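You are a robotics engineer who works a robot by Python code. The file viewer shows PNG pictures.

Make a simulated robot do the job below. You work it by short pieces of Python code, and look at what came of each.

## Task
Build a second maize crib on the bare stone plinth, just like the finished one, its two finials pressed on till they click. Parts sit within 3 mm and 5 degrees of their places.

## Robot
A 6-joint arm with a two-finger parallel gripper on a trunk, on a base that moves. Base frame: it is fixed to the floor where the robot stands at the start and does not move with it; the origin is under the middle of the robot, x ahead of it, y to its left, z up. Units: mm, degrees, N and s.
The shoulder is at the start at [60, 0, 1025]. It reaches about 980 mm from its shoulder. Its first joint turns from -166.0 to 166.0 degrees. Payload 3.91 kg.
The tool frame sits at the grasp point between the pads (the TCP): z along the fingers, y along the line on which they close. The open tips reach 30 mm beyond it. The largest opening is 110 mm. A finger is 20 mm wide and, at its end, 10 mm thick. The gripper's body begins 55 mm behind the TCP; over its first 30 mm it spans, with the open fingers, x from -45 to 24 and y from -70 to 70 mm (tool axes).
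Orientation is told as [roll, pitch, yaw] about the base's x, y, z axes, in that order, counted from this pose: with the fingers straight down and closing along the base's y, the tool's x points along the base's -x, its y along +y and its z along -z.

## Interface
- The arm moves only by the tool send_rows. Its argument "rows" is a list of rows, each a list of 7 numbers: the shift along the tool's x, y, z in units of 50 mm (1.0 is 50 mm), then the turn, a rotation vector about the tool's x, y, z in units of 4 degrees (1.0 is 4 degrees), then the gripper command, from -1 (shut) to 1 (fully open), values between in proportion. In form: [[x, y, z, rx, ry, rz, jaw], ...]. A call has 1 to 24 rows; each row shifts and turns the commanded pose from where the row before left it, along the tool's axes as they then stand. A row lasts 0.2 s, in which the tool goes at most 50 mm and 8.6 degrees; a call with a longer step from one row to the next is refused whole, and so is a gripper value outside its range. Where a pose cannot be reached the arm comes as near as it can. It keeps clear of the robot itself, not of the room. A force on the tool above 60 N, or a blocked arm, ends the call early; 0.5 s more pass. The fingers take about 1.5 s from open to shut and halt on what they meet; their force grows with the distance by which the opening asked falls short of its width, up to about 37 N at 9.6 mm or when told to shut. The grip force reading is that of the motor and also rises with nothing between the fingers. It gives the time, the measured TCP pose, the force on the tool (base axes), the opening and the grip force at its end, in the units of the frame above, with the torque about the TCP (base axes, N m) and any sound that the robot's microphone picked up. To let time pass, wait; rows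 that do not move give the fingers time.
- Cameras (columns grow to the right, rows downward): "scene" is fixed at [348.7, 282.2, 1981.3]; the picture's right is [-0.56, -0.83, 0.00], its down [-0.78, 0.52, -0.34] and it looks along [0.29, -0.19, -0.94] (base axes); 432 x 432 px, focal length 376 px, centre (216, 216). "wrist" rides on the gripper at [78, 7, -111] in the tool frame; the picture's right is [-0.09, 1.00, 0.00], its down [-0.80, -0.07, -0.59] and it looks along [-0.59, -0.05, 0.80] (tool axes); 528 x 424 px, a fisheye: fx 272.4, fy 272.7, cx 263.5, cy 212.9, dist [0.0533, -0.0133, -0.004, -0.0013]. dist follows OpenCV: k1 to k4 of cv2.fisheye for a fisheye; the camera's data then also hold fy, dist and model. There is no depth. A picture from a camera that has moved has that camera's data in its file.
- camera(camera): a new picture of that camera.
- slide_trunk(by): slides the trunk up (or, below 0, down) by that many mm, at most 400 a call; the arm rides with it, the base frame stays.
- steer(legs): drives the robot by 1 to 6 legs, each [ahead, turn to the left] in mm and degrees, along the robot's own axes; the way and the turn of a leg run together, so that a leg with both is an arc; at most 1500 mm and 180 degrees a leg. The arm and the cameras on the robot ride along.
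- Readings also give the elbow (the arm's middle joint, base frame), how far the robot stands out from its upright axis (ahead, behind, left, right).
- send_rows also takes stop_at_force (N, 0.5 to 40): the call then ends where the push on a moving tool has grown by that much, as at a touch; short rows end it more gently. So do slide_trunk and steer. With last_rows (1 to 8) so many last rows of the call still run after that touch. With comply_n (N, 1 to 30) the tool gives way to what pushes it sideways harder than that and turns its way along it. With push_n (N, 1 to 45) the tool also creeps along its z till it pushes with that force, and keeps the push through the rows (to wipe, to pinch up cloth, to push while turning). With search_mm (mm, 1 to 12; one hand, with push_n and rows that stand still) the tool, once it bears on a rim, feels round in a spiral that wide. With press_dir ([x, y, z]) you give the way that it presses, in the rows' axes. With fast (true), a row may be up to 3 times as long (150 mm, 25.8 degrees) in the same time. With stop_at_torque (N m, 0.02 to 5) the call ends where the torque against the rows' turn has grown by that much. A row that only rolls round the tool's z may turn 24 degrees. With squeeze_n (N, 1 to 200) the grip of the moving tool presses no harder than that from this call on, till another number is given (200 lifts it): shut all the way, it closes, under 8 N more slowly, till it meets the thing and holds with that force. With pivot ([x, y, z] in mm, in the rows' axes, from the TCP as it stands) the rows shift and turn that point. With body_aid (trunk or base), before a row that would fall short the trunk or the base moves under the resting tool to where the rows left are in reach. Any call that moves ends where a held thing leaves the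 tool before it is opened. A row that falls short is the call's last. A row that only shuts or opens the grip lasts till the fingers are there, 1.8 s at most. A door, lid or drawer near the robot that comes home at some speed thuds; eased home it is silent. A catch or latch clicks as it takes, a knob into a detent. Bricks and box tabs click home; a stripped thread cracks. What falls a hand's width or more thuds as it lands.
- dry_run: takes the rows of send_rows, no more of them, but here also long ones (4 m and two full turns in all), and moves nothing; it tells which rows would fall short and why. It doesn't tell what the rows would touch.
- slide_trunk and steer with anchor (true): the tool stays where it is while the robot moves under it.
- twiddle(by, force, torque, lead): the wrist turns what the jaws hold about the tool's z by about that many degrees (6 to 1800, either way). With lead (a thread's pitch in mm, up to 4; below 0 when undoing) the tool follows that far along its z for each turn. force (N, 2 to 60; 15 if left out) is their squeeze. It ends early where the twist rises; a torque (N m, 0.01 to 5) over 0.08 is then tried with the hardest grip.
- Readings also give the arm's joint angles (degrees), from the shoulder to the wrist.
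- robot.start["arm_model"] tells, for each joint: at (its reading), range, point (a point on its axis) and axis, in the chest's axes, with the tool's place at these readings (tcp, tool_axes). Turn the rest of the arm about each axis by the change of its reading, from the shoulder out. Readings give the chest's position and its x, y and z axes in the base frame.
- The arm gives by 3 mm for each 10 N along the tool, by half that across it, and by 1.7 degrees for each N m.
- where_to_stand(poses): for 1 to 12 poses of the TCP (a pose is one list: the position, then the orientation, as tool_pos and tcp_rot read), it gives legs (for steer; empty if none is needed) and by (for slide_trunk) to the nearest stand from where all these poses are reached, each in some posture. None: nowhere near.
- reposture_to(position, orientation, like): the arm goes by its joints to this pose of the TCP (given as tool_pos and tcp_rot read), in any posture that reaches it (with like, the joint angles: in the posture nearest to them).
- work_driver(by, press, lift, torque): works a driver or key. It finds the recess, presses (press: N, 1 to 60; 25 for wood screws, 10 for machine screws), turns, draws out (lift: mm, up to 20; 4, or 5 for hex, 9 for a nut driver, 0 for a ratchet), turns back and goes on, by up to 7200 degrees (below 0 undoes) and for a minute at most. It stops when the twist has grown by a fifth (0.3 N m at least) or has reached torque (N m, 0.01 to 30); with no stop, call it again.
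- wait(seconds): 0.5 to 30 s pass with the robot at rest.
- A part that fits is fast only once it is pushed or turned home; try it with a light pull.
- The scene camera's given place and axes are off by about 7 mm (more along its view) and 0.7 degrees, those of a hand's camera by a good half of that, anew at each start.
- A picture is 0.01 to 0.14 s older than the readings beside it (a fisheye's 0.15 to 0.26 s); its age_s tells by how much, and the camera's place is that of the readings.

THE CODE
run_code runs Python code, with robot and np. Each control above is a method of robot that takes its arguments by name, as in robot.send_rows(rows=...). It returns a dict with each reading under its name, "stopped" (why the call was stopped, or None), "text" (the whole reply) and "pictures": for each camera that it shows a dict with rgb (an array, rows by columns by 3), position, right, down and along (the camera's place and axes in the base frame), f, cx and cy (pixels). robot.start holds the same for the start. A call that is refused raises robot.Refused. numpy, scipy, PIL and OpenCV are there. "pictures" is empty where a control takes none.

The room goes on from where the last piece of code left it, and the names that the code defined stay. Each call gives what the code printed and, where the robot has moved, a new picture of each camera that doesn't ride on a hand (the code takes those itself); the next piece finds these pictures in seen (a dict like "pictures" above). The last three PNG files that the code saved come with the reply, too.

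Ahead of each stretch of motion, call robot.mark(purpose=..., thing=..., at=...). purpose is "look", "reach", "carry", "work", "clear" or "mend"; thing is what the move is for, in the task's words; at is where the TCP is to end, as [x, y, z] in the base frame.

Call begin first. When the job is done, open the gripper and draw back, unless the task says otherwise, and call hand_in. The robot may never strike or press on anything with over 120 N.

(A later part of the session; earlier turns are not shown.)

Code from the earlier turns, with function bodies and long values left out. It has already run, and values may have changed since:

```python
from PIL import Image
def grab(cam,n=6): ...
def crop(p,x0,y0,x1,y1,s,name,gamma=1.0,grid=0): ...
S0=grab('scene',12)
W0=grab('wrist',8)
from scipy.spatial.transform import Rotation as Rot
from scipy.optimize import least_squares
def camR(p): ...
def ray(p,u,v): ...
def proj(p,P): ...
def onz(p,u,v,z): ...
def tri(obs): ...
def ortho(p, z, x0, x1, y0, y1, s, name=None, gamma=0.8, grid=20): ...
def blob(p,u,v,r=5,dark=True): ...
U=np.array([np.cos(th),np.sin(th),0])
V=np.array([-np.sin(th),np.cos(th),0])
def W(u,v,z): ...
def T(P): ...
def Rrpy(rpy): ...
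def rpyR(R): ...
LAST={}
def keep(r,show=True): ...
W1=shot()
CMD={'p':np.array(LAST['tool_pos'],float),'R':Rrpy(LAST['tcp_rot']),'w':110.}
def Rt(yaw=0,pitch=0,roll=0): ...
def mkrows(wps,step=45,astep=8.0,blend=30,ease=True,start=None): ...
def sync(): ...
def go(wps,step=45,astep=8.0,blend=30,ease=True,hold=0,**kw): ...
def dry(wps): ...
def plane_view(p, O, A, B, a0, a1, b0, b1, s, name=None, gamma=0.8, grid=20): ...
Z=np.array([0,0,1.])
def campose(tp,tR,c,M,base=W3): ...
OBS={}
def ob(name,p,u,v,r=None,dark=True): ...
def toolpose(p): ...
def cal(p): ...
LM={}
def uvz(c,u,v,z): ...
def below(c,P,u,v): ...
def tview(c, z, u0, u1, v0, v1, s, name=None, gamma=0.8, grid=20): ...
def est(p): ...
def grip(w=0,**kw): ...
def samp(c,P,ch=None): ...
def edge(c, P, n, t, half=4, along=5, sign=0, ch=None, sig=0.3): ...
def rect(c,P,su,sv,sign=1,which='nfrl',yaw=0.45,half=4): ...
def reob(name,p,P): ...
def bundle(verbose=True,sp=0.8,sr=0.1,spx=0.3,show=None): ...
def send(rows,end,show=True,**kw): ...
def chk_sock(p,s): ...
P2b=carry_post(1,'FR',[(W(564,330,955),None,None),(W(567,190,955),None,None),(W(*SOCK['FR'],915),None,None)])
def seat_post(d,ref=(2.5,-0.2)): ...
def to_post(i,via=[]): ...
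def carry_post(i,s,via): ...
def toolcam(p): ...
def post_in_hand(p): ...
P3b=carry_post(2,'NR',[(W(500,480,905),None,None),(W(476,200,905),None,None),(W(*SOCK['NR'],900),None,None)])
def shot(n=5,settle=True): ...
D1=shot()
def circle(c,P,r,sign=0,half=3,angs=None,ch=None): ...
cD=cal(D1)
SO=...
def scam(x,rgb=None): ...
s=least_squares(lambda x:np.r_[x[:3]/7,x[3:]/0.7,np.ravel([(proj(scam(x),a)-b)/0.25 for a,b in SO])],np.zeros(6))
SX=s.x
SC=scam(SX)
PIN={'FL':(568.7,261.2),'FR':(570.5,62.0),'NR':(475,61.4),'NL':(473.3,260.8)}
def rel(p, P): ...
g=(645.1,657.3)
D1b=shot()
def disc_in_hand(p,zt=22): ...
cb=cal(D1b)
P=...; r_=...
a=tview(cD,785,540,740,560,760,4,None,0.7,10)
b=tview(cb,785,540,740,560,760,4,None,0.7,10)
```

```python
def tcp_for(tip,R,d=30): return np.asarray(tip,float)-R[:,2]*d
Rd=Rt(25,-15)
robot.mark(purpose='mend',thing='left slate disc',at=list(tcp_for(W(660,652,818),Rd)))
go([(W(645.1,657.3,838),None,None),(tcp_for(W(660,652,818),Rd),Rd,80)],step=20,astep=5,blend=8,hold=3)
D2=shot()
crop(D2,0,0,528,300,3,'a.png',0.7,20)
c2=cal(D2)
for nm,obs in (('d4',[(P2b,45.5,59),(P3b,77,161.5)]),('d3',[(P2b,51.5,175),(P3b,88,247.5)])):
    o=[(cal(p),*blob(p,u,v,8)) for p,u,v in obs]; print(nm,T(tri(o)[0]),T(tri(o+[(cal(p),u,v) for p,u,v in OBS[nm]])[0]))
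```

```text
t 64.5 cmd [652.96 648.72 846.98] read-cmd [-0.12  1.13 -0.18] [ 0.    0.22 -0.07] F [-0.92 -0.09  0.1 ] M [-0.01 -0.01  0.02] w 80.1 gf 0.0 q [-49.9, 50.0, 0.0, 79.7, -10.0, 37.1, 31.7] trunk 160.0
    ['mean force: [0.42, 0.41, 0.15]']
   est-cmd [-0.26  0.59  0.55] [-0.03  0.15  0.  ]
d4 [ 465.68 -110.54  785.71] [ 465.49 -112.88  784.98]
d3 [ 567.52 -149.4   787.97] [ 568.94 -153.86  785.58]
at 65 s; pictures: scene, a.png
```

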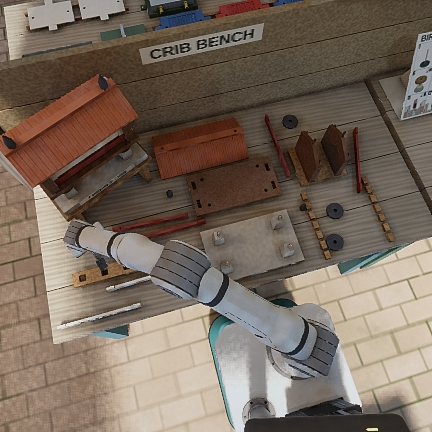

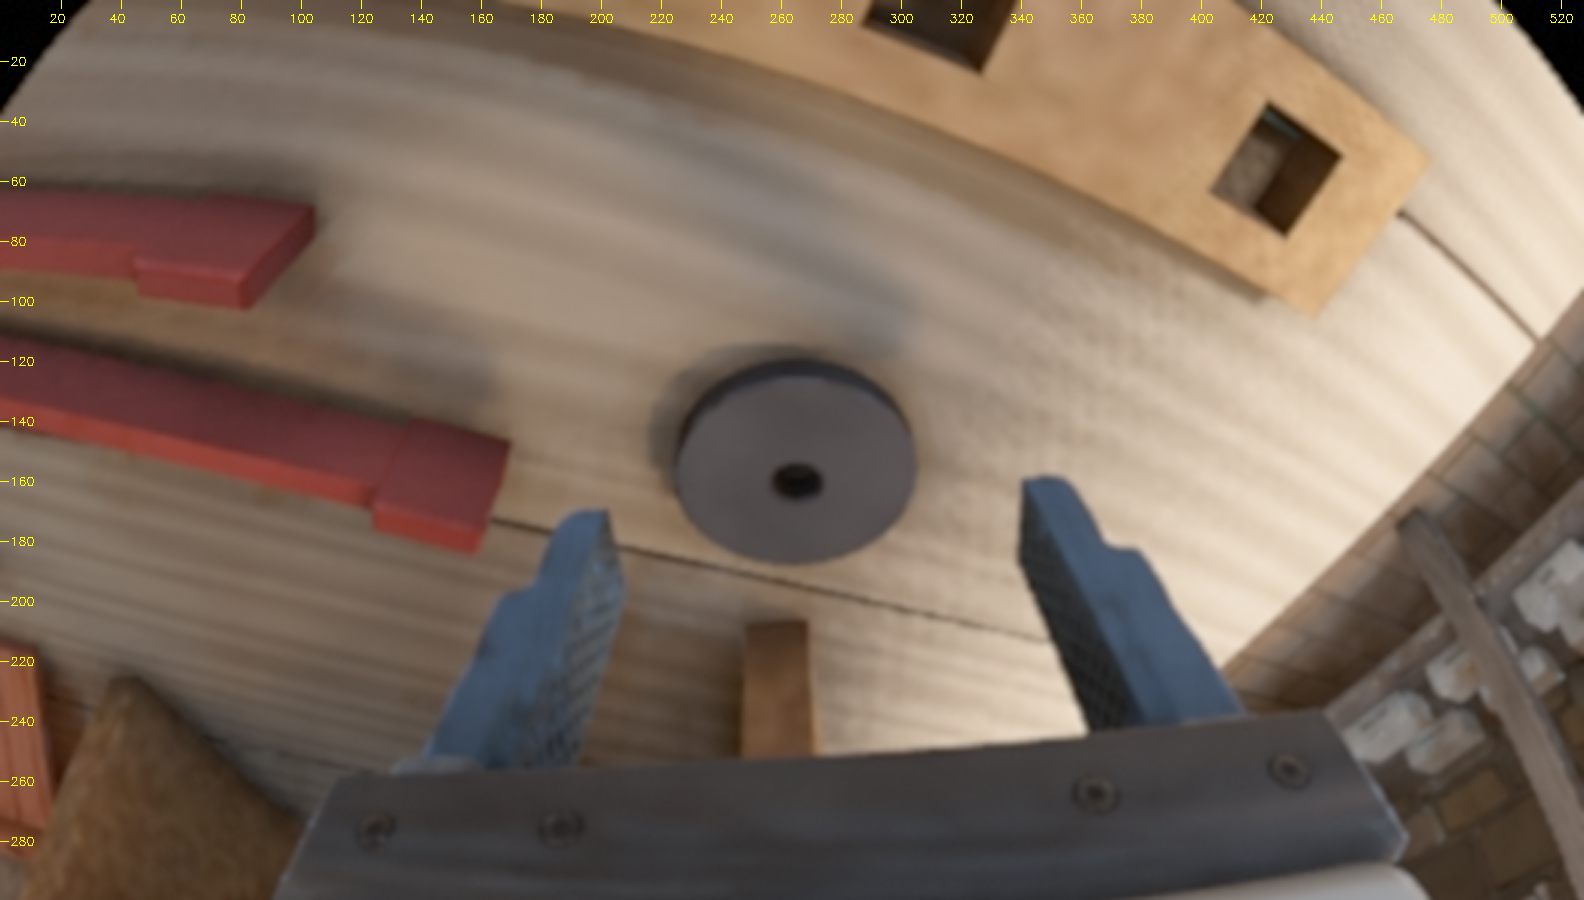

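```python
for z in (784,787,790):
    P,r_=circle(c2,onz(c2,265.5,160,z),5.7,1); P2_,r2=circle(c2,P,29,1,3,np.arange(-60,111,10))
    print(z,'hole',T(P),r_,'rim',T(P2_),r2)
cc=cal(D1b)
print('rack socket4',[ (T(a),np.array(b)) for a,b in [rect(c2,onz(c2,425,56,z),21,21,half=3) for z in (790.3,793.3)]])
print('rack socket4 D1',[ (T(a),np.array(b)) for a,b in [rect(cD,onz(cD,384,99,z),21,21,half=3) for z in (790.3,793.3)]])
print('rack socket4 D1b',[ (T(a),np.array(b)) for a,b in [rect(cc,onz(cc,417,82,z),21,21,half=3) for z in (790.3,793.3)]])
print('leg foot',T(tri([(c2,268.7,206.5),(cD,263,244)])[0]),T(tri([(c2,248.5,207.5),(cD,243.5,245)])[0]))
print('slat corner',T(tri([(c2,169.7,147),(cD,177,184),(cc,153.5,189.5)])[0]),T(tri([(c2,104.5,68),(cD,129.5,112),(cc,92,101.5)])[0]))
print('slat top corner',T(tri([(c2,159,184),(cc,137,226)])[0]),T(tri([(c2,81.5,102.7),(cD,112,134),(cc,64,130)])[0]))
tview(c2,786,620,730,590,720,8,'a.png',0.6,10)
```

```text
784 hole [675.62 655.13 784.  ] 5.8678291207021696 rim [675.48 654.49 784.  ] 29.428393446024707
787 hole [673.27 654.18 787.  ] 5.753126602710482 rim [673.14 653.55 787.  ] 28.84589649710454
790 hole [670.93 653.23 790.  ] 5.6387883406947354 rim [670.79 652.61 790.  ] 28.26296805535579
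rack socket4 [(array([562.76, 711.08, 790.3 ]), array([21.78, 21.77])), (array([562.64, 708.93, 793.3 ]), array([21.33, 21.32]))]
rack socket4 D1 [(array([561.87, 709.21, 790.3 ]), array([21.57, 21.54])), (array([561.78, 707.72, 793.3 ]), array([21.22, 21.19]))]
rack socket4 D1b [(array([562.31, 710.36, 790.3 ]), array([21.67, 21.62])), (array([562.56, 708.56, 793.3 ]), array([21.2 , 21.16]))]
leg foot [719.25 674.47 787.69] [725.72 658.05 788.28]
slat corner [686.67 586.31 780.84] [638.05 534.27 775.34]
slat top corner [696.18 586.45 809.5 ] [643.52 536.58 809.6 ]
at 65 s; pictures: a.png
```

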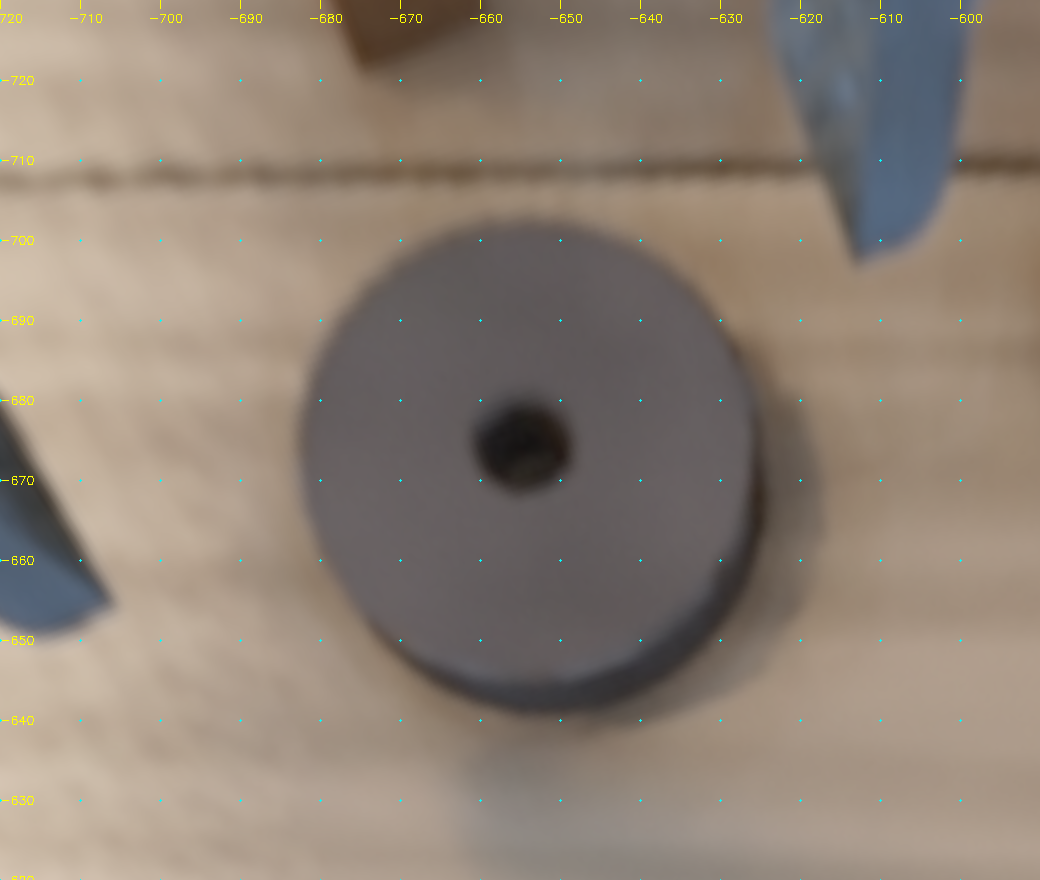

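```python
g=W(673.7,653.6,0)
robot.mark(purpose='reach',thing='left slate disc',at=list(tcp_for(g+Z*782,Rd)))
go([(tcp_for(g+Z*797,Rd),None,None)],step=15,show=False)
go([(tcp_for(g+Z*781,Rd),None,None)],step=4,ease=False,stop_at_force=3)
D3=shot(); print(D3['F'])
c3=cal(D3)
P,r_=circle(c3,W(673.5,654,786.5),5.7,1,4); print(T(P),r_,'tip',T(c3['tp']+c3['tR'][:,2]*30))
crop(D3,150,100,400,280,5,'a.png',0.7,10)
```

```text
t 67.6 cmd [666.66 650.32 810.9 ] read-cmd [1.14 0.39 0.  ] [-0.08  0.18 -0.  ] F [-0.48 -0.15  0.4 ] M [-0.04  0.02 -0.01] w 80.1 gf 0.0 q [-49.0, 54.5, 0.0, 77.0, -10.1, 35.3, 31.1] trunk 160.0
    ["stopped in row 4: the force on the tool changed by as much as was asked; the commanded pose now lies on the row's line, as far along as the tool got"]
   est-cmd [0.99 0.52 0.51] [-0.08  0.15 -0.07]
[-0.02, 0.14, 0.2]
[674.15 654.78 786.5 ] 5.696954751803875 tip [674.62 654.07 782.41]
at 68 s; pictures: scene, a.png
```

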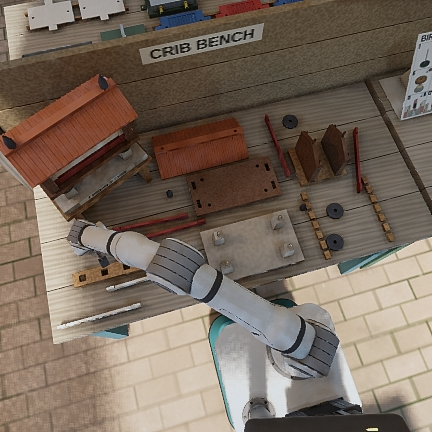

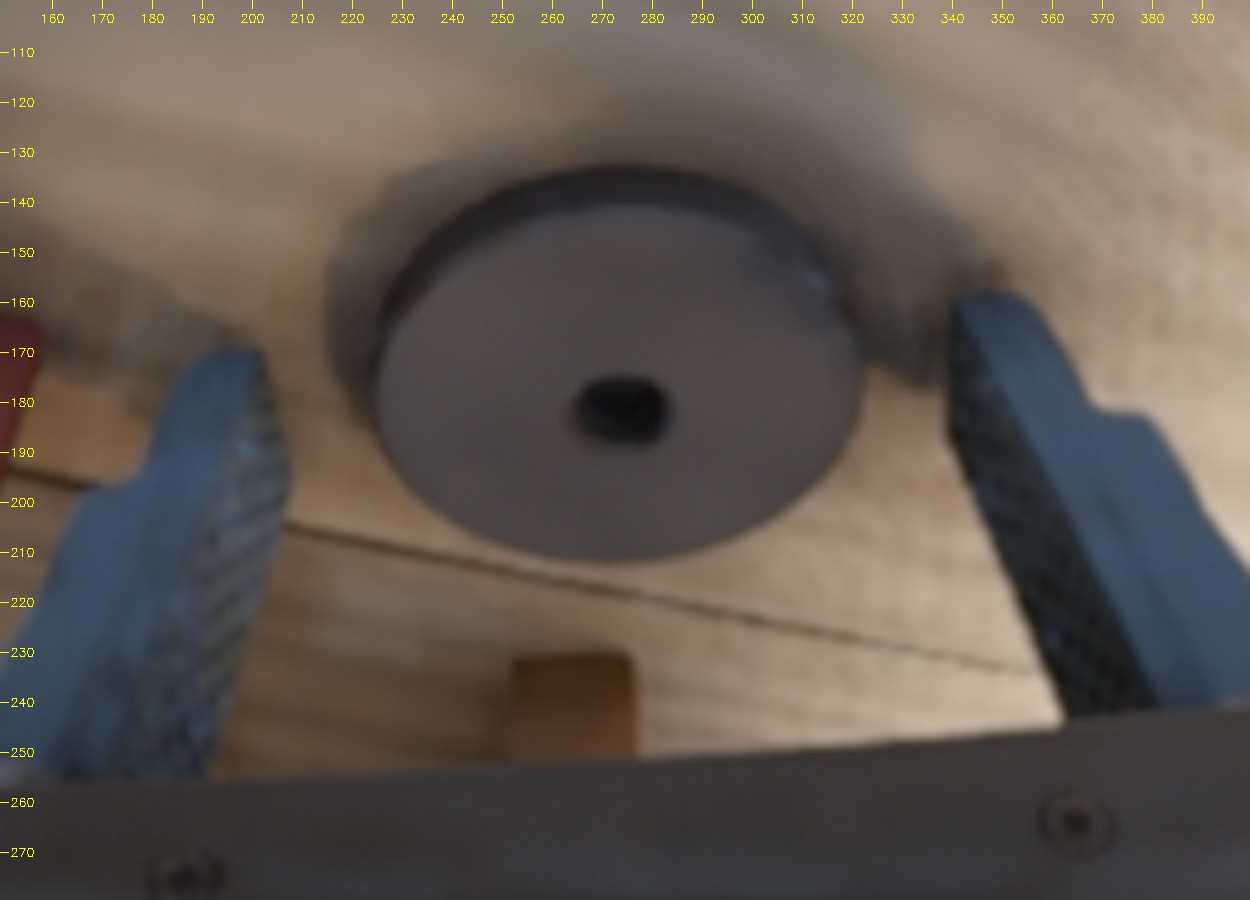

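```python
grip(0)
assert LAST['gripper_width']>50
tipz=T(CMD['p']+CMD['R'][:,2]*30)
Rp=Rt(10,-15)
robot.mark(purpose='carry',thing='slate disc',at=list(tcp_for(W(*PIN['FL'],860),Rp)))
go([(tcp_for(W(660,640,840),Rd),None,None),(tcp_for(W(600,400,900),Rp),Rp,None),(tcp_for(W(*PIN['FL'],900),Rp),Rp,None)],blend=25)
D4=shot(); print(D4['F'])
crop(D4,0,0,528,300,3,'a.png',0.7,20)
```

```text
t 69.3 cmd [666.66 650.32 810.9 ] read-cmd [1.08 0.58 0.  ] [-0.13  0.05 -0.03] F [-1.11 -0.15  0.6 ] M [ 0.   -0.01  0.01] w 57.1 gf 37.3 q [-49.0, 54.5, 0.0, 76.9, -10.3, 35.5, 31.2] trunk 160.0
    ['mean force: [-0.15, 0.09, 0.64]']
t 72.1 cmd [561.05 259.85 928.98] read-cmd [-1.21 -0.77  0.92] [0.04 0.31 0.03] F [ 0.16  0.47 -1.  ] M [ 0.   -0.01  0.02] w 57.1 gf 37.1 q [-19.2, 9.0, 0.0, 137.1, -6.4, 19.4, 14.4] trunk 160.0
   est-cmd [-0.69 -0.18  1.22] [0.09 0.25 0.09]
[-0.04, -0.23, -0.63]
at 73 s; pictures: scene, a.png
```

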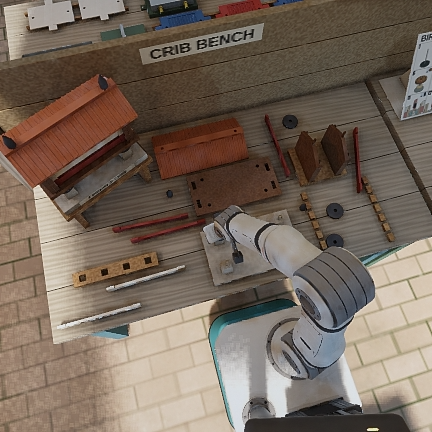

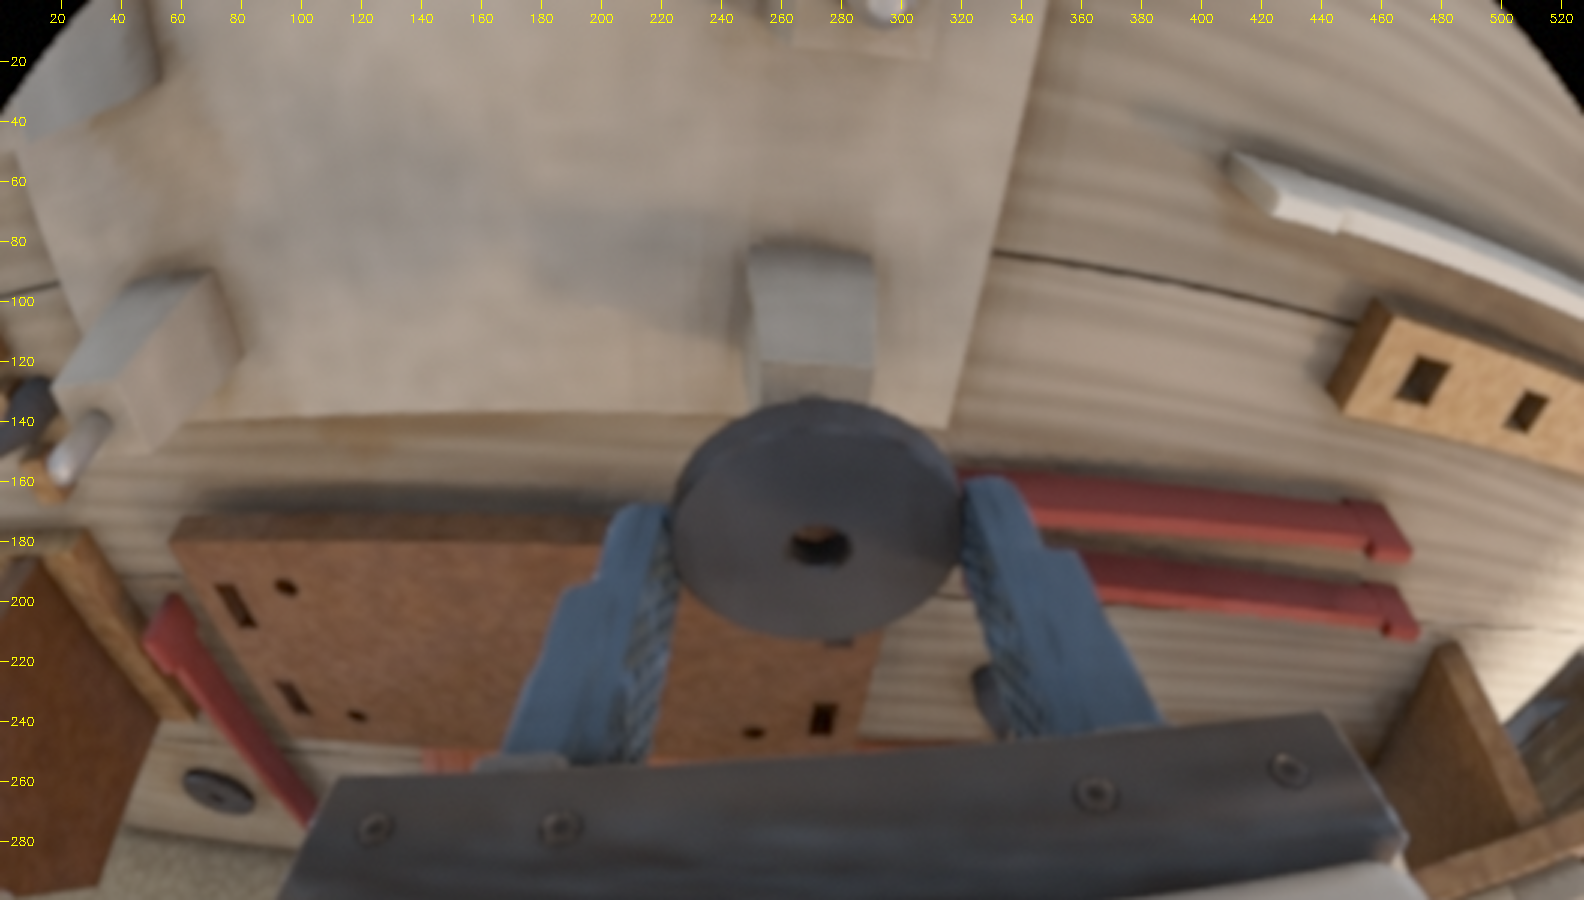

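```python
c4=cal(D4); tip=c4['tp']+c4['tR'][:,2]*30
H,r_=circle(c4,tip+Z*4.1,28.7,0,2,np.arange(-60,81,10)); print('rim',T(H),r_)
H,r_=circle(c4,tip+Z*4.1,5.7,1,2,np.arange(-100,121,12)); print('hole',T(H),r_,'tip',T(tip))
a=tview(c4,857,540,600,230,290,10,None,0.9,10); b=tview(c4,800,540,620,230,330,7.5,None,0.9,10)
Image.fromarray(np.hstack([a,b[:600]])).save('a.png')
for z in (855,857,859):
    P=W(555,261,z); e=edge(c4,P,U,V,5,8); print(z,555+e, 261+13+edge(c4,W(557+e,274,z),V,U,3,1.5),261-13+edge(c4,W(557+e,248,z),V,U,3,1.5))
print('FR pin tip',uvz(c4,20,156,879),uvz(c4,20,156,881),'NL',uvz(c4,294,2,880))
```

```text
rim [567.91 260.84 905.29] 28.675766567267495
hole [567.33 261.34 905.29] 5.865815683756582 tip [567.88 261.08 901.19]
855 558.0010812394486 275.64165430068977 249.0983942963116
857 556.7745779921523 275.24915298518283 249.02650331828866
859 555.5479071073773 274.8551825827538 248.9546940658918
FR pin tip [569.86  64.28 879.  ] [568.24  66.85 881.  ] NL [474.62 262.05 880.  ]
at 73 s; pictures: a.png
```

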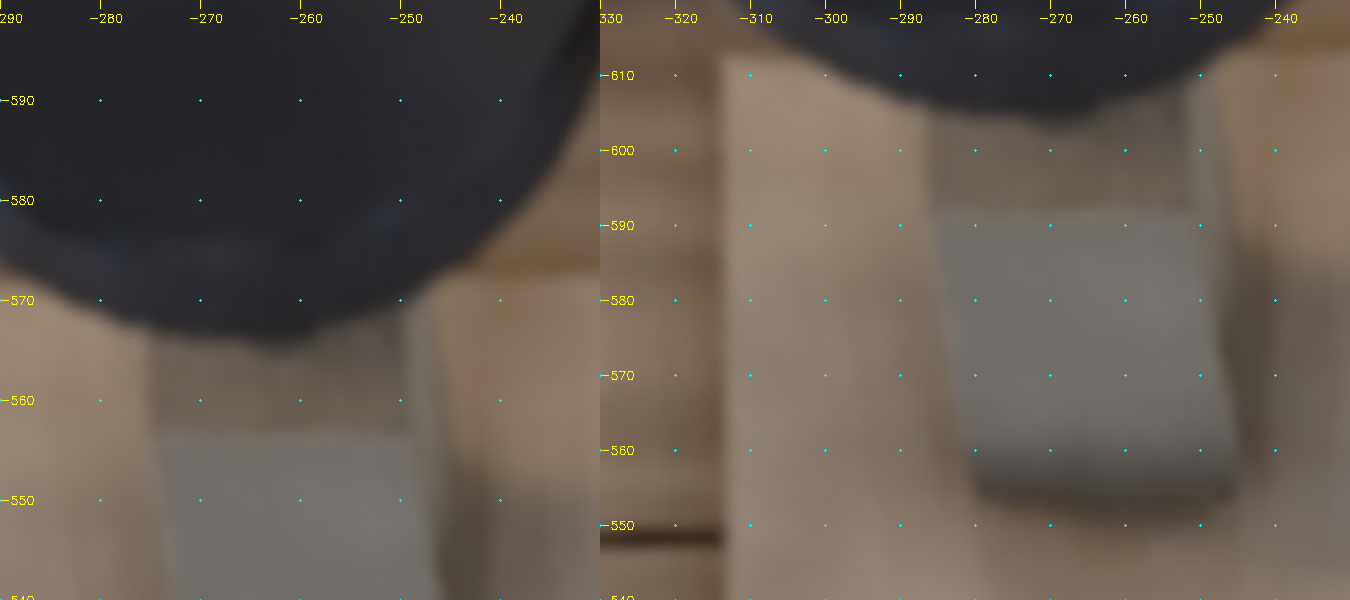

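```python
def tipnow(): return T(CMD['p']+CMD['R'][:,2]*30)
def lower_to(u,v,z0,z1,F=4,step=5):
    R=CMD['R']
    if z0 is not None: go([(tcp_for(W(u,v,z0),R),None,None)],step=20,show=False)
    r=go([(tcp_for(W(u,v,z1),R),None,None)],step=step,ease=False,stop_at_force=F)
    print('tip',tipnow()); return r
t=tipnow()
lower_to(t[0]+1.2,t[1]+0.7,890,856)
D5=shot(); print(D5['F'])
crop(D5,0,0,528,300,3,'a.png',0.7,20)
```

```text
t 75.3 cmd [562.25 260.55 889.9 ] read-cmd [1.21 0.97 0.  ] [-0.13  0.18 -0.03] F [ 0.22 -0.67  1.  ] M [-0.   -0.03 -0.02] w 57.1 gf 36.8 q [-19.3, 14.9, 0.0, 138.2, -10.2, 12.5, 18.6] trunk 160.0
    ["stopped in row 7: the force on the tool changed by as much as was asked; the commanded pose now lies on the row's line, as far along as the tool got"]
tip [569.9  261.9  860.92]
   est-cmd [0.8  0.92 0.72] [-0.05  0.16 -0.02]
[-0.36, 0.13, 0.54]
at 76 s; pictures: scene, a.png
```

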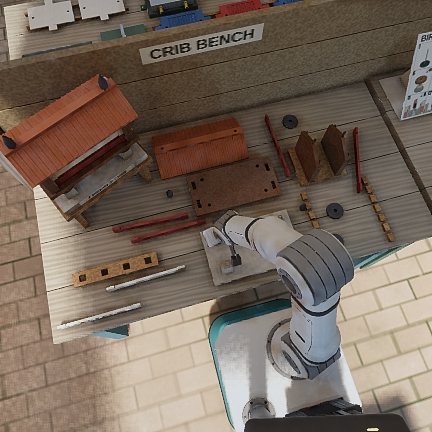

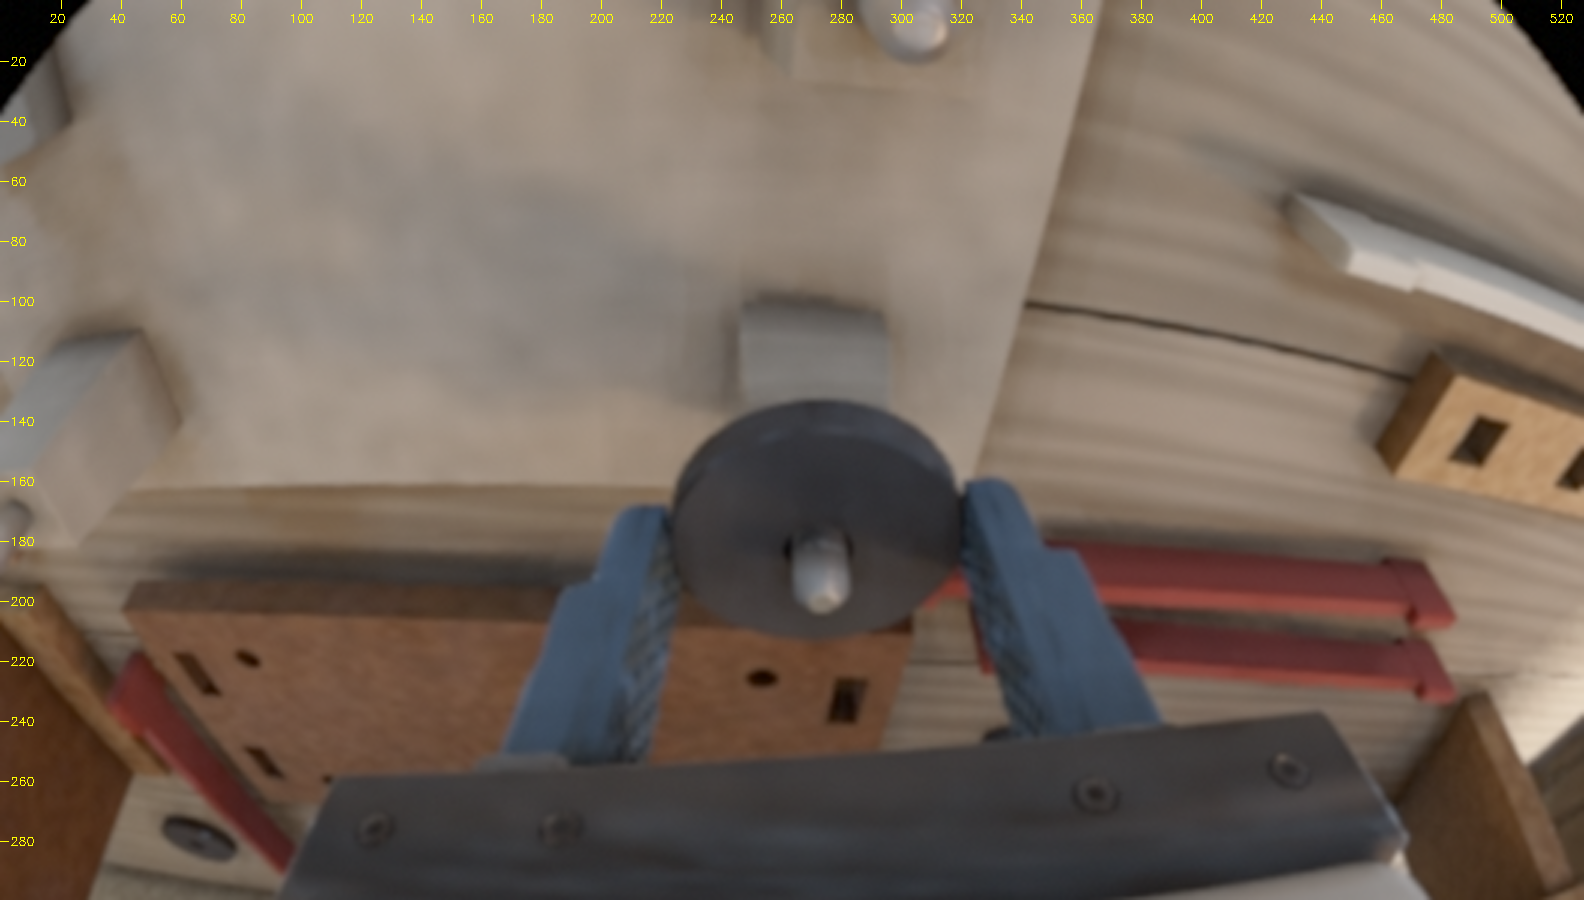

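```python
c5=cal(D5)
print('far disc',uvz(SC,289.8,120.5,786.5),T(tri([(SC,289.8,120.5),(c4,72.5,263.3),(c5,66,279)])[0]),uvz(c4,72.5,263.3,786.5))
C0,C1=cal(W0),cal(W1)
print('gable1 pin',tri([(SC,315,138.5),(C1,71,272),(C0,55,291)]),T(tri([(SC,315,138.5),(C1,71,272),(C0,55,291)])[0]))
print('gable2 pin',T(tri([(SC,345,131.5),(C1,38,272),(C0,21.5,278)])[0]))
print('gable1 near shoulder',T(tri([(SC,316.5,166),(C1,70.5,222),(C0,60.5,248)])[0]))
print('gable1 near foot',T(tri([(SC,308.5,181),(C1,96,191.5),(C0,84,217)])[0]))
print('gable2 near foot',T(tri([(SC,335,174.5),(C1,63,196),(C0,50,210.5)])[0]))
Rf=Rt(-45,-20)
gF=onz(SC,289.8,120.5,786.5); gF[2]=0
dry([(tcp_for(W(570,262,930),Rp),None,None),(tcp_for(W(800,0,960),Rf),Rf,None),(tcp_for(gF+Z*850,Rf),Rf,None),(tcp_for(gF+Z*780,Rf),Rf,None)])
ortho_=tview(SC,790,380,1060,-420,380,1.8,'a.png',0.8,20)
```

```text
far disc [ 947.56 -123.46  786.5 ] [ 951.99 -125.42  779.8 ] [ 936.5  -113.04  786.5 ]
gable1 pin (array([ 692.1 , -335.04,  961.97]), [[-0.3, 0.1], [0.1, 0.6], [-0.4, -0.4]]) [ 761.76 -104.77  961.97]
gable2 pin [ 763.62 -207.27  959.81]
gable1 near shoulder [ 696.75 -105.91  894.92]
gable1 near foot [ 695.11 -104.15  787.75]
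gable2 near foot [ 691.68 -201.01  794.71]
every row is in reach
at 76 s; pictures: scene, a.png
```

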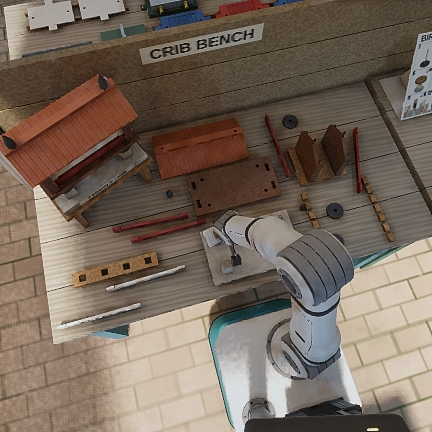

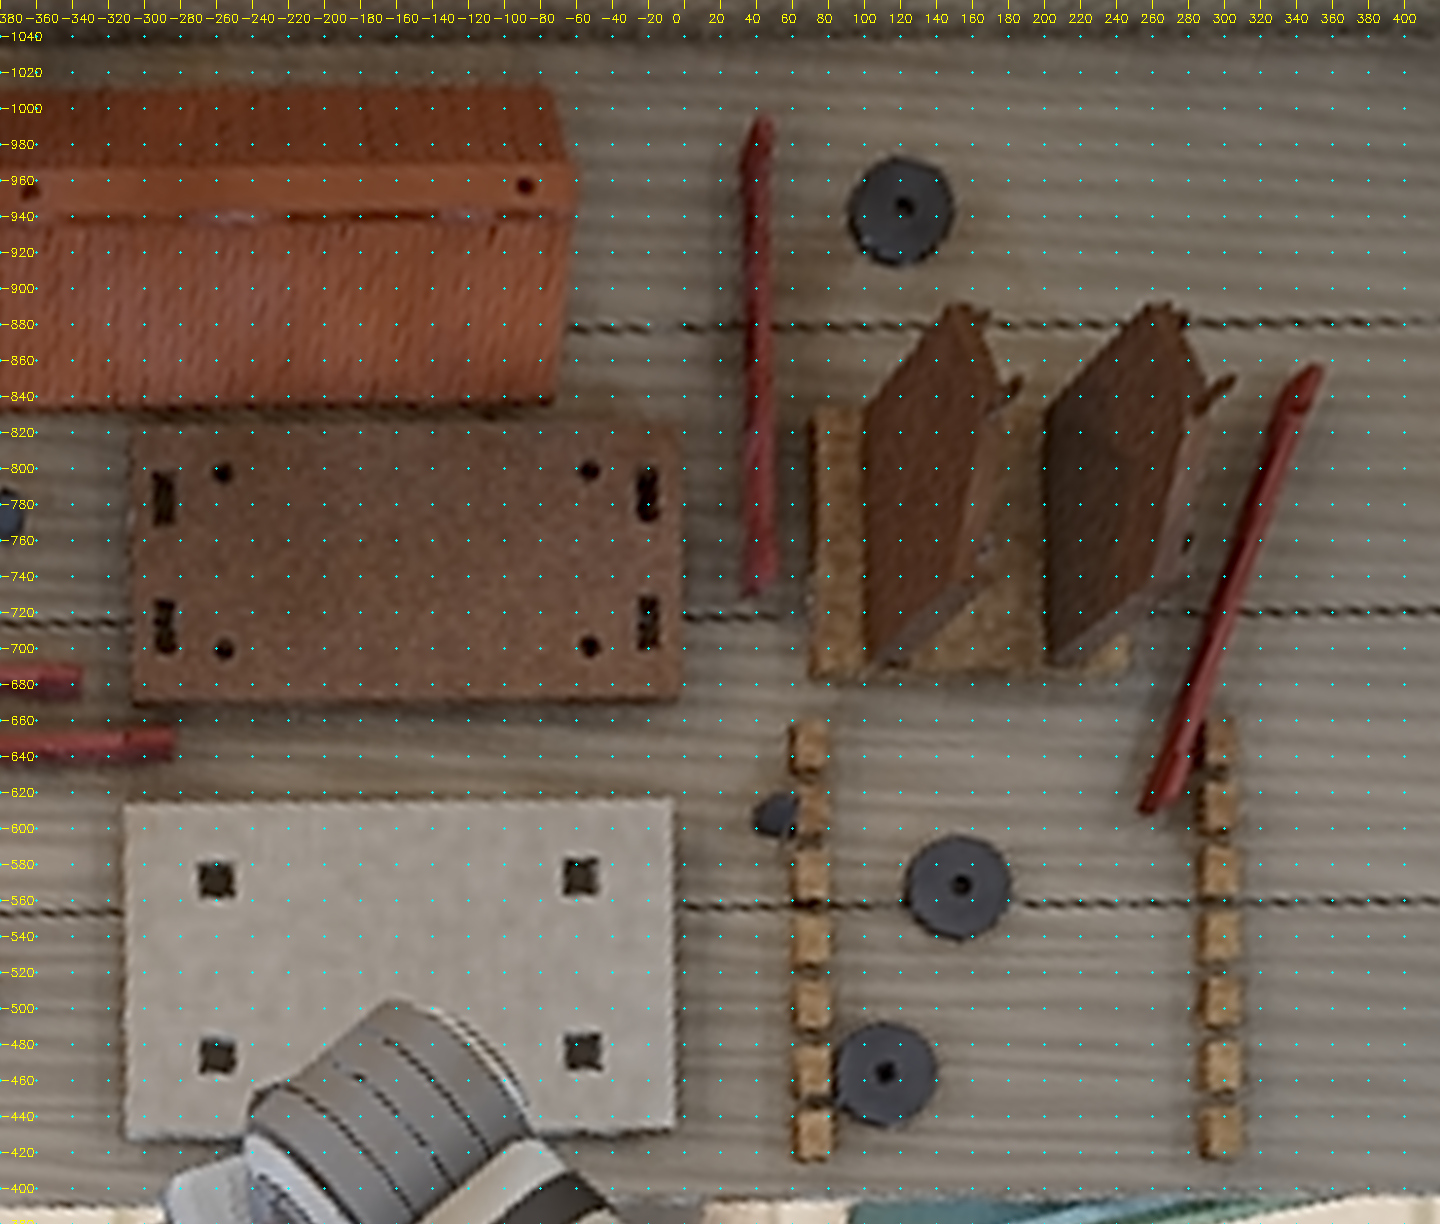

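```python
t=tipnow()
robot.mark(purpose='clear',thing='slate disc',at=list(tcp_for(W(t[0],t[1],910),Rp)))
grip(70,show=False)
robot.mark(purpose='reach',thing='far slate disc',at=list(tcp_for(gF+Z*782,Rf)))
go([(tcp_for(W(t[0],t[1],915),Rp),None,None),(tcp_for(W(860,-10,925),Rf),Rf,82),(tcp_for(gF+Z*830,Rf),None,None)],blend=30)
E1=shot()
crop(E1,0,0,528,300,3,'a.png',0.7,20)
ce=cal(E1)
def find_disc(p,guess,z=786.5):
    c=cal(p); P=np.array(guess,float);P[2]=z
    # darkest blob near the guess
    aa=np.arange(-30,30.1,1.); A,B=np.meshgrid(aa,aa,indexing='ij')
    g=samp(c,P+A[...,None]*U+B[...,None]*V); from scipy.ndimage import gaussian_filter
    g=gaussian_filter(g,2.5)-gaussian_filter(g,7); i,j=np.unravel_index(np.argmin(g),g.shape)
    P,r=circle(c,P+aa[i]*U+aa[j]*V,5.7,1,3)
    print('disc',T(P),r,'in cmd',rel(p,P)); return P
Pd=find_disc(E1,gF)
```

```text
t 80.0 cmd [ 940.3  -116.21  858.19] read-cmd [ 1.26 -0.55  1.51] [-0.34  0.06 -0.  ] F [0.51 0.06 0.9 ] M [-0.01 -0.    0.03] w 81.8 gf 0.0 q [16.0, 64.3, 0.0, 49.3, -12.7, 49.3, 35.2] trunk 160.0
   est-cmd [ 0.43 -0.48  1.36] [-0.32  0.05  0.03]
disc [ 949.29 -124.63  786.5 ] 5.6090635157116004 in cmd [ 948.86 -124.15  785.14]
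at 80 s; pictures: scene, a.png
```

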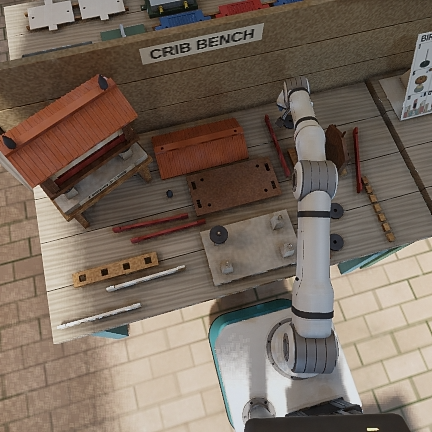

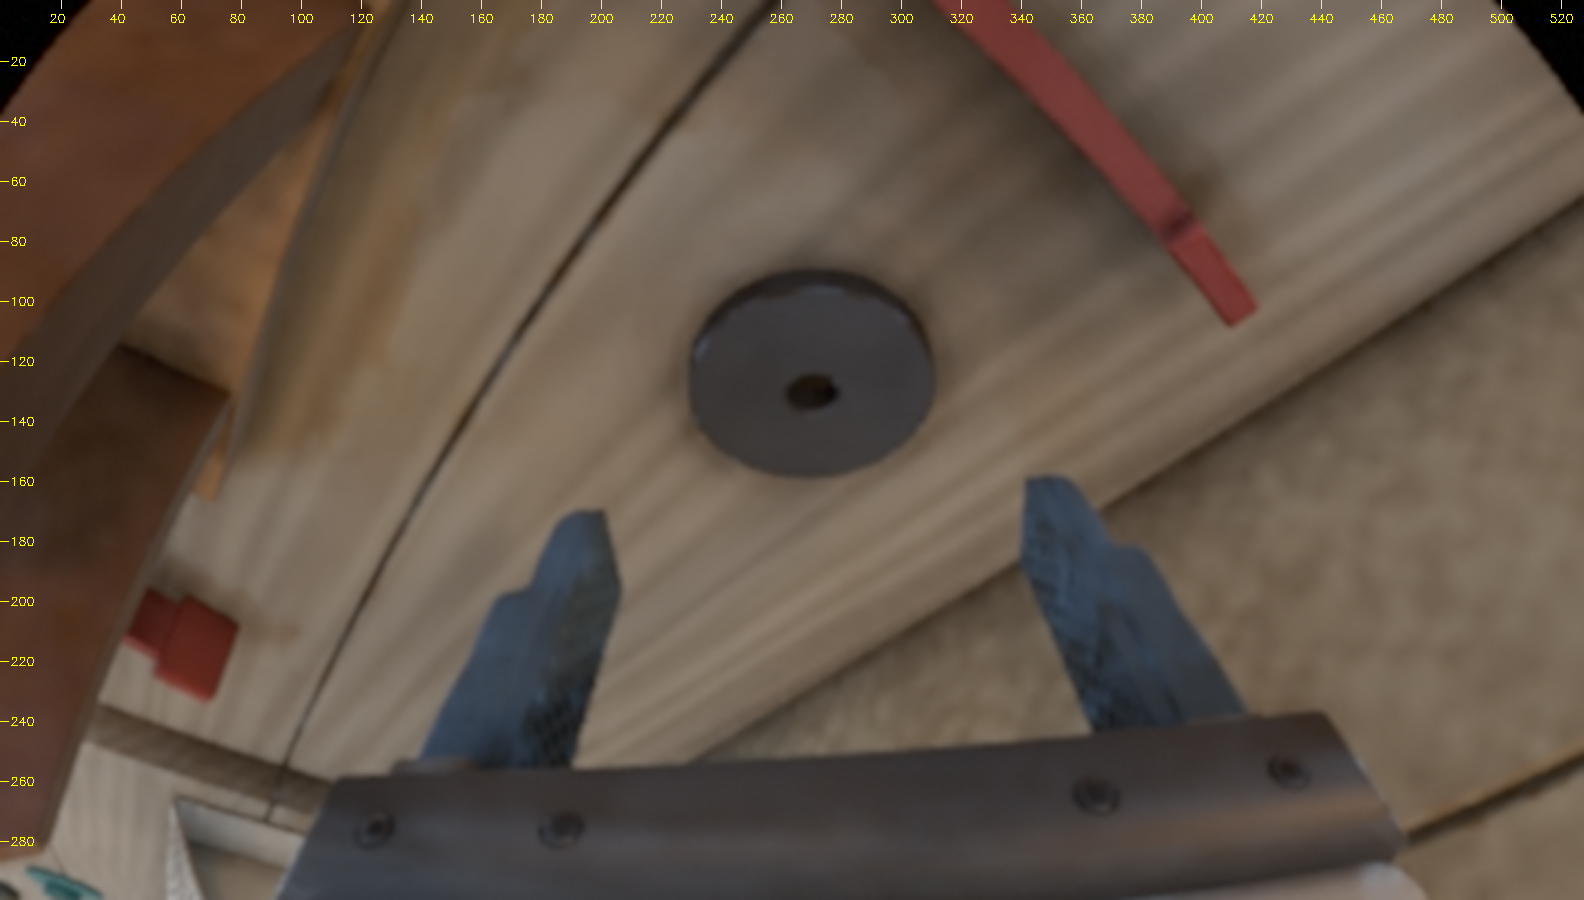

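```python
def take_disc(p,Pd,zend=779):
    g=rel(p,Pd); R=CMD['R']
    go([(tcp_for(W(g[0],g[1],801),R),None,None)],step=20,show=False)
    go([(tcp_for(W(g[0],g[1],zend),R),None,None)],step=5,ease=False,stop_at_force=3)
    q=shot(); P=find_disc(q,Pd); c=cal(q); tip=c['tp']+c['tR'][:,2]*30
    off=T(P-tip); print('tip',T(tip),'disc-tip',off)
    if np.hypot(off[0],off[1])<4.5 and tip[2]<785:
        grip(0); return q,off,True
    return q,off,False
E2,off,ok=take_disc(E1,Pd); print(ok)
crop(E2,150,100,400,280,4,'a.png',0.7,10)
```

```text
t 83.1 cmd [ 941.6  -116.89  812.2 ] read-cmd [-0.38  0.87  0.  ] [-0.21 -0.08  0.07] F [-0.06  0.19  1.4 ] M [ 0.03 -0.02  0.02] w 81.8 gf 0.0 q [16.0, 68.2, 0.0, 48.7, -13.3, 45.9, 36.3] trunk 160.0
    ["stopped in row 5: the force on the tool changed by as much as was asked; the commanded pose now lies on the row's line, as far along as the tool got"]
   est-cmd [-0.17  0.75 -0.34] [-0.22 -0.07  0.07]
disc [ 948.47 -124.17  786.5 ] 5.633440622358208 in cmd [ 948.64 -124.92  786.84]
tip [ 948.74 -123.5   783.71] disc-tip [-0.26 -0.67  2.79]
t 84.8 cmd [ 941.6  -116.89  812.2 ] read-cmd [-0.01  0.36 -1.3 ] [-0.14 -0.14 -0.1 ] F [-0.1 -1.3  1.4] M [ 0.02 -0.04  0.02] w 56.9 gf 36.8 q [16.0, 68.3, 0.0, 48.6, -13.2, 46.0, 36.4] trunk 160.0
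    ['mean force: [-0.22, 0.1, 1.02]']
True
at 85 s; pictures: scene, a.png
```

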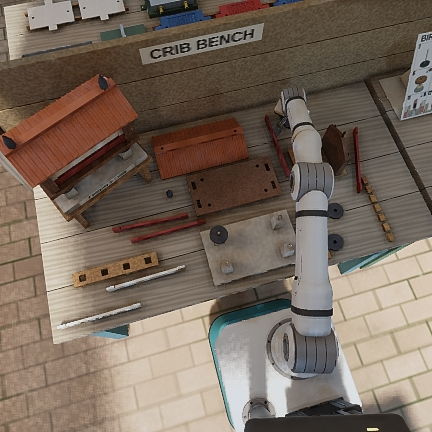

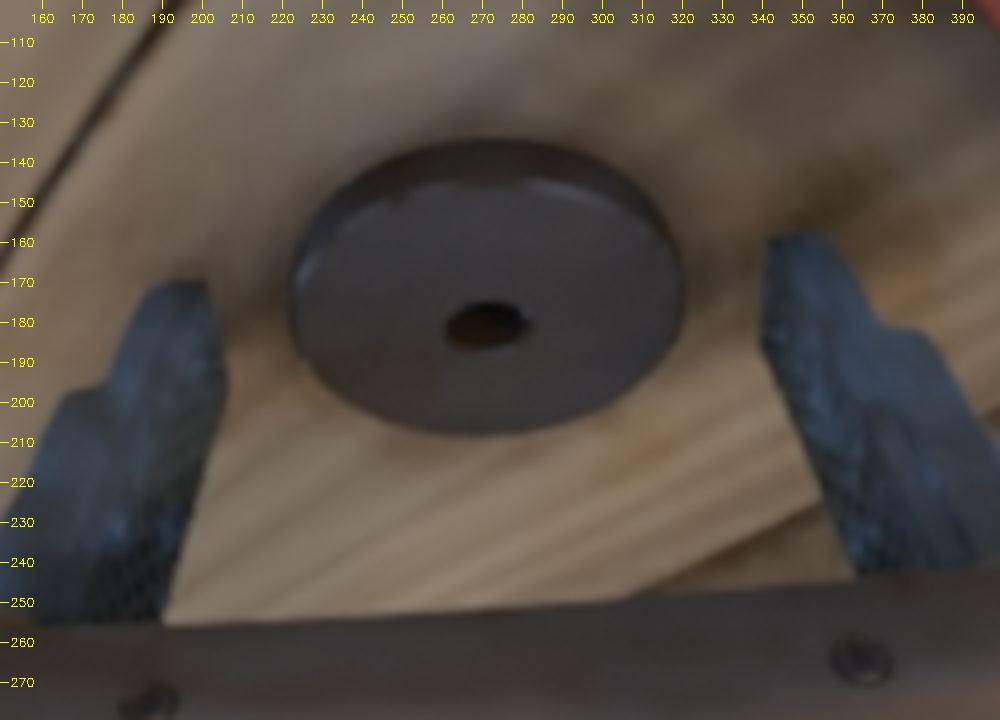

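```python
Rp=Rt(-10,-20)
robot.mark(purpose='carry',thing='slate disc',at=list(tcp_for(W(*PIN['FR'],862),Rp)))
t=tipnow()
go([(tcp_for(W(t[0],t[1],830),Rf),None,None),(tcp_for(W(850,0,920),Rf),None,None),(tcp_for(W(*PIN['FR'],915),Rp),Rp,None),(tcp_for(W(*PIN['FR'],902),Rp),Rp,None)],blend=30)
E3=shot(); print(E3['F'])
def disc_over_post(p,key,dz):
    c=cal(p); tip=c['tp']+c['tR'][:,2]*30
    H,r_=circle(c,tip+Z*dz,5.7,1,2.5); print('hole',T(H),r_,'tip',T(tip))
    u0,v0=PIN[key]; z=859.5
    e=edge(c,W(u0-13,v0,z),U,V,4,8); un=u0-13+e
    vl=v0+13+edge(c,W(un+1.5,v0+13,z),V,U,3,1.2); vr=v0-13+edge(c,W(un+1.5,v0-13,z),V,U,3,1.2)
    print('post',un+13,(vl+vr)/2,'w',vl-vr)
    a=tview(c,z,u0-35,u0+25,v0-35,v0+35,9,'b.png',0.9,10)
    return np.array([un+13.3,(vl+vr)/2])-T(H)[:2]
d=disc_over_post(E3,'FR',4.3); print(d)
crop(E3,0,0,528,300,3,'a.png',0.7,20)
```

```text
t 87.9 cmd [560.4   63.78 930.19] read-cmd [-0.9  -0.07  0.91] [-0.11 -0.08  0.27] F [-0.19  0.25  0.4 ] M [-0.03 -0.02 -0.03] w 56.9 gf 36.3 q [11.7, 6.4, 0.0, 141.9, 3.6, 11.6, -5.9] trunk 160.0
   est-cmd [-1.22  0.33 -0.31] [-0.1  -0.11  0.22]
[-0.05, 0.35, -0.89]
hole [567.83  62.4  906.01] 5.457976740992561 tip [569.34  62.32 901.71]
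post 568.8679604649783 62.47132386893591 w 25.490385369967157
[1.34 0.07]
at 88 s; pictures: scene, b.png, a.png
```

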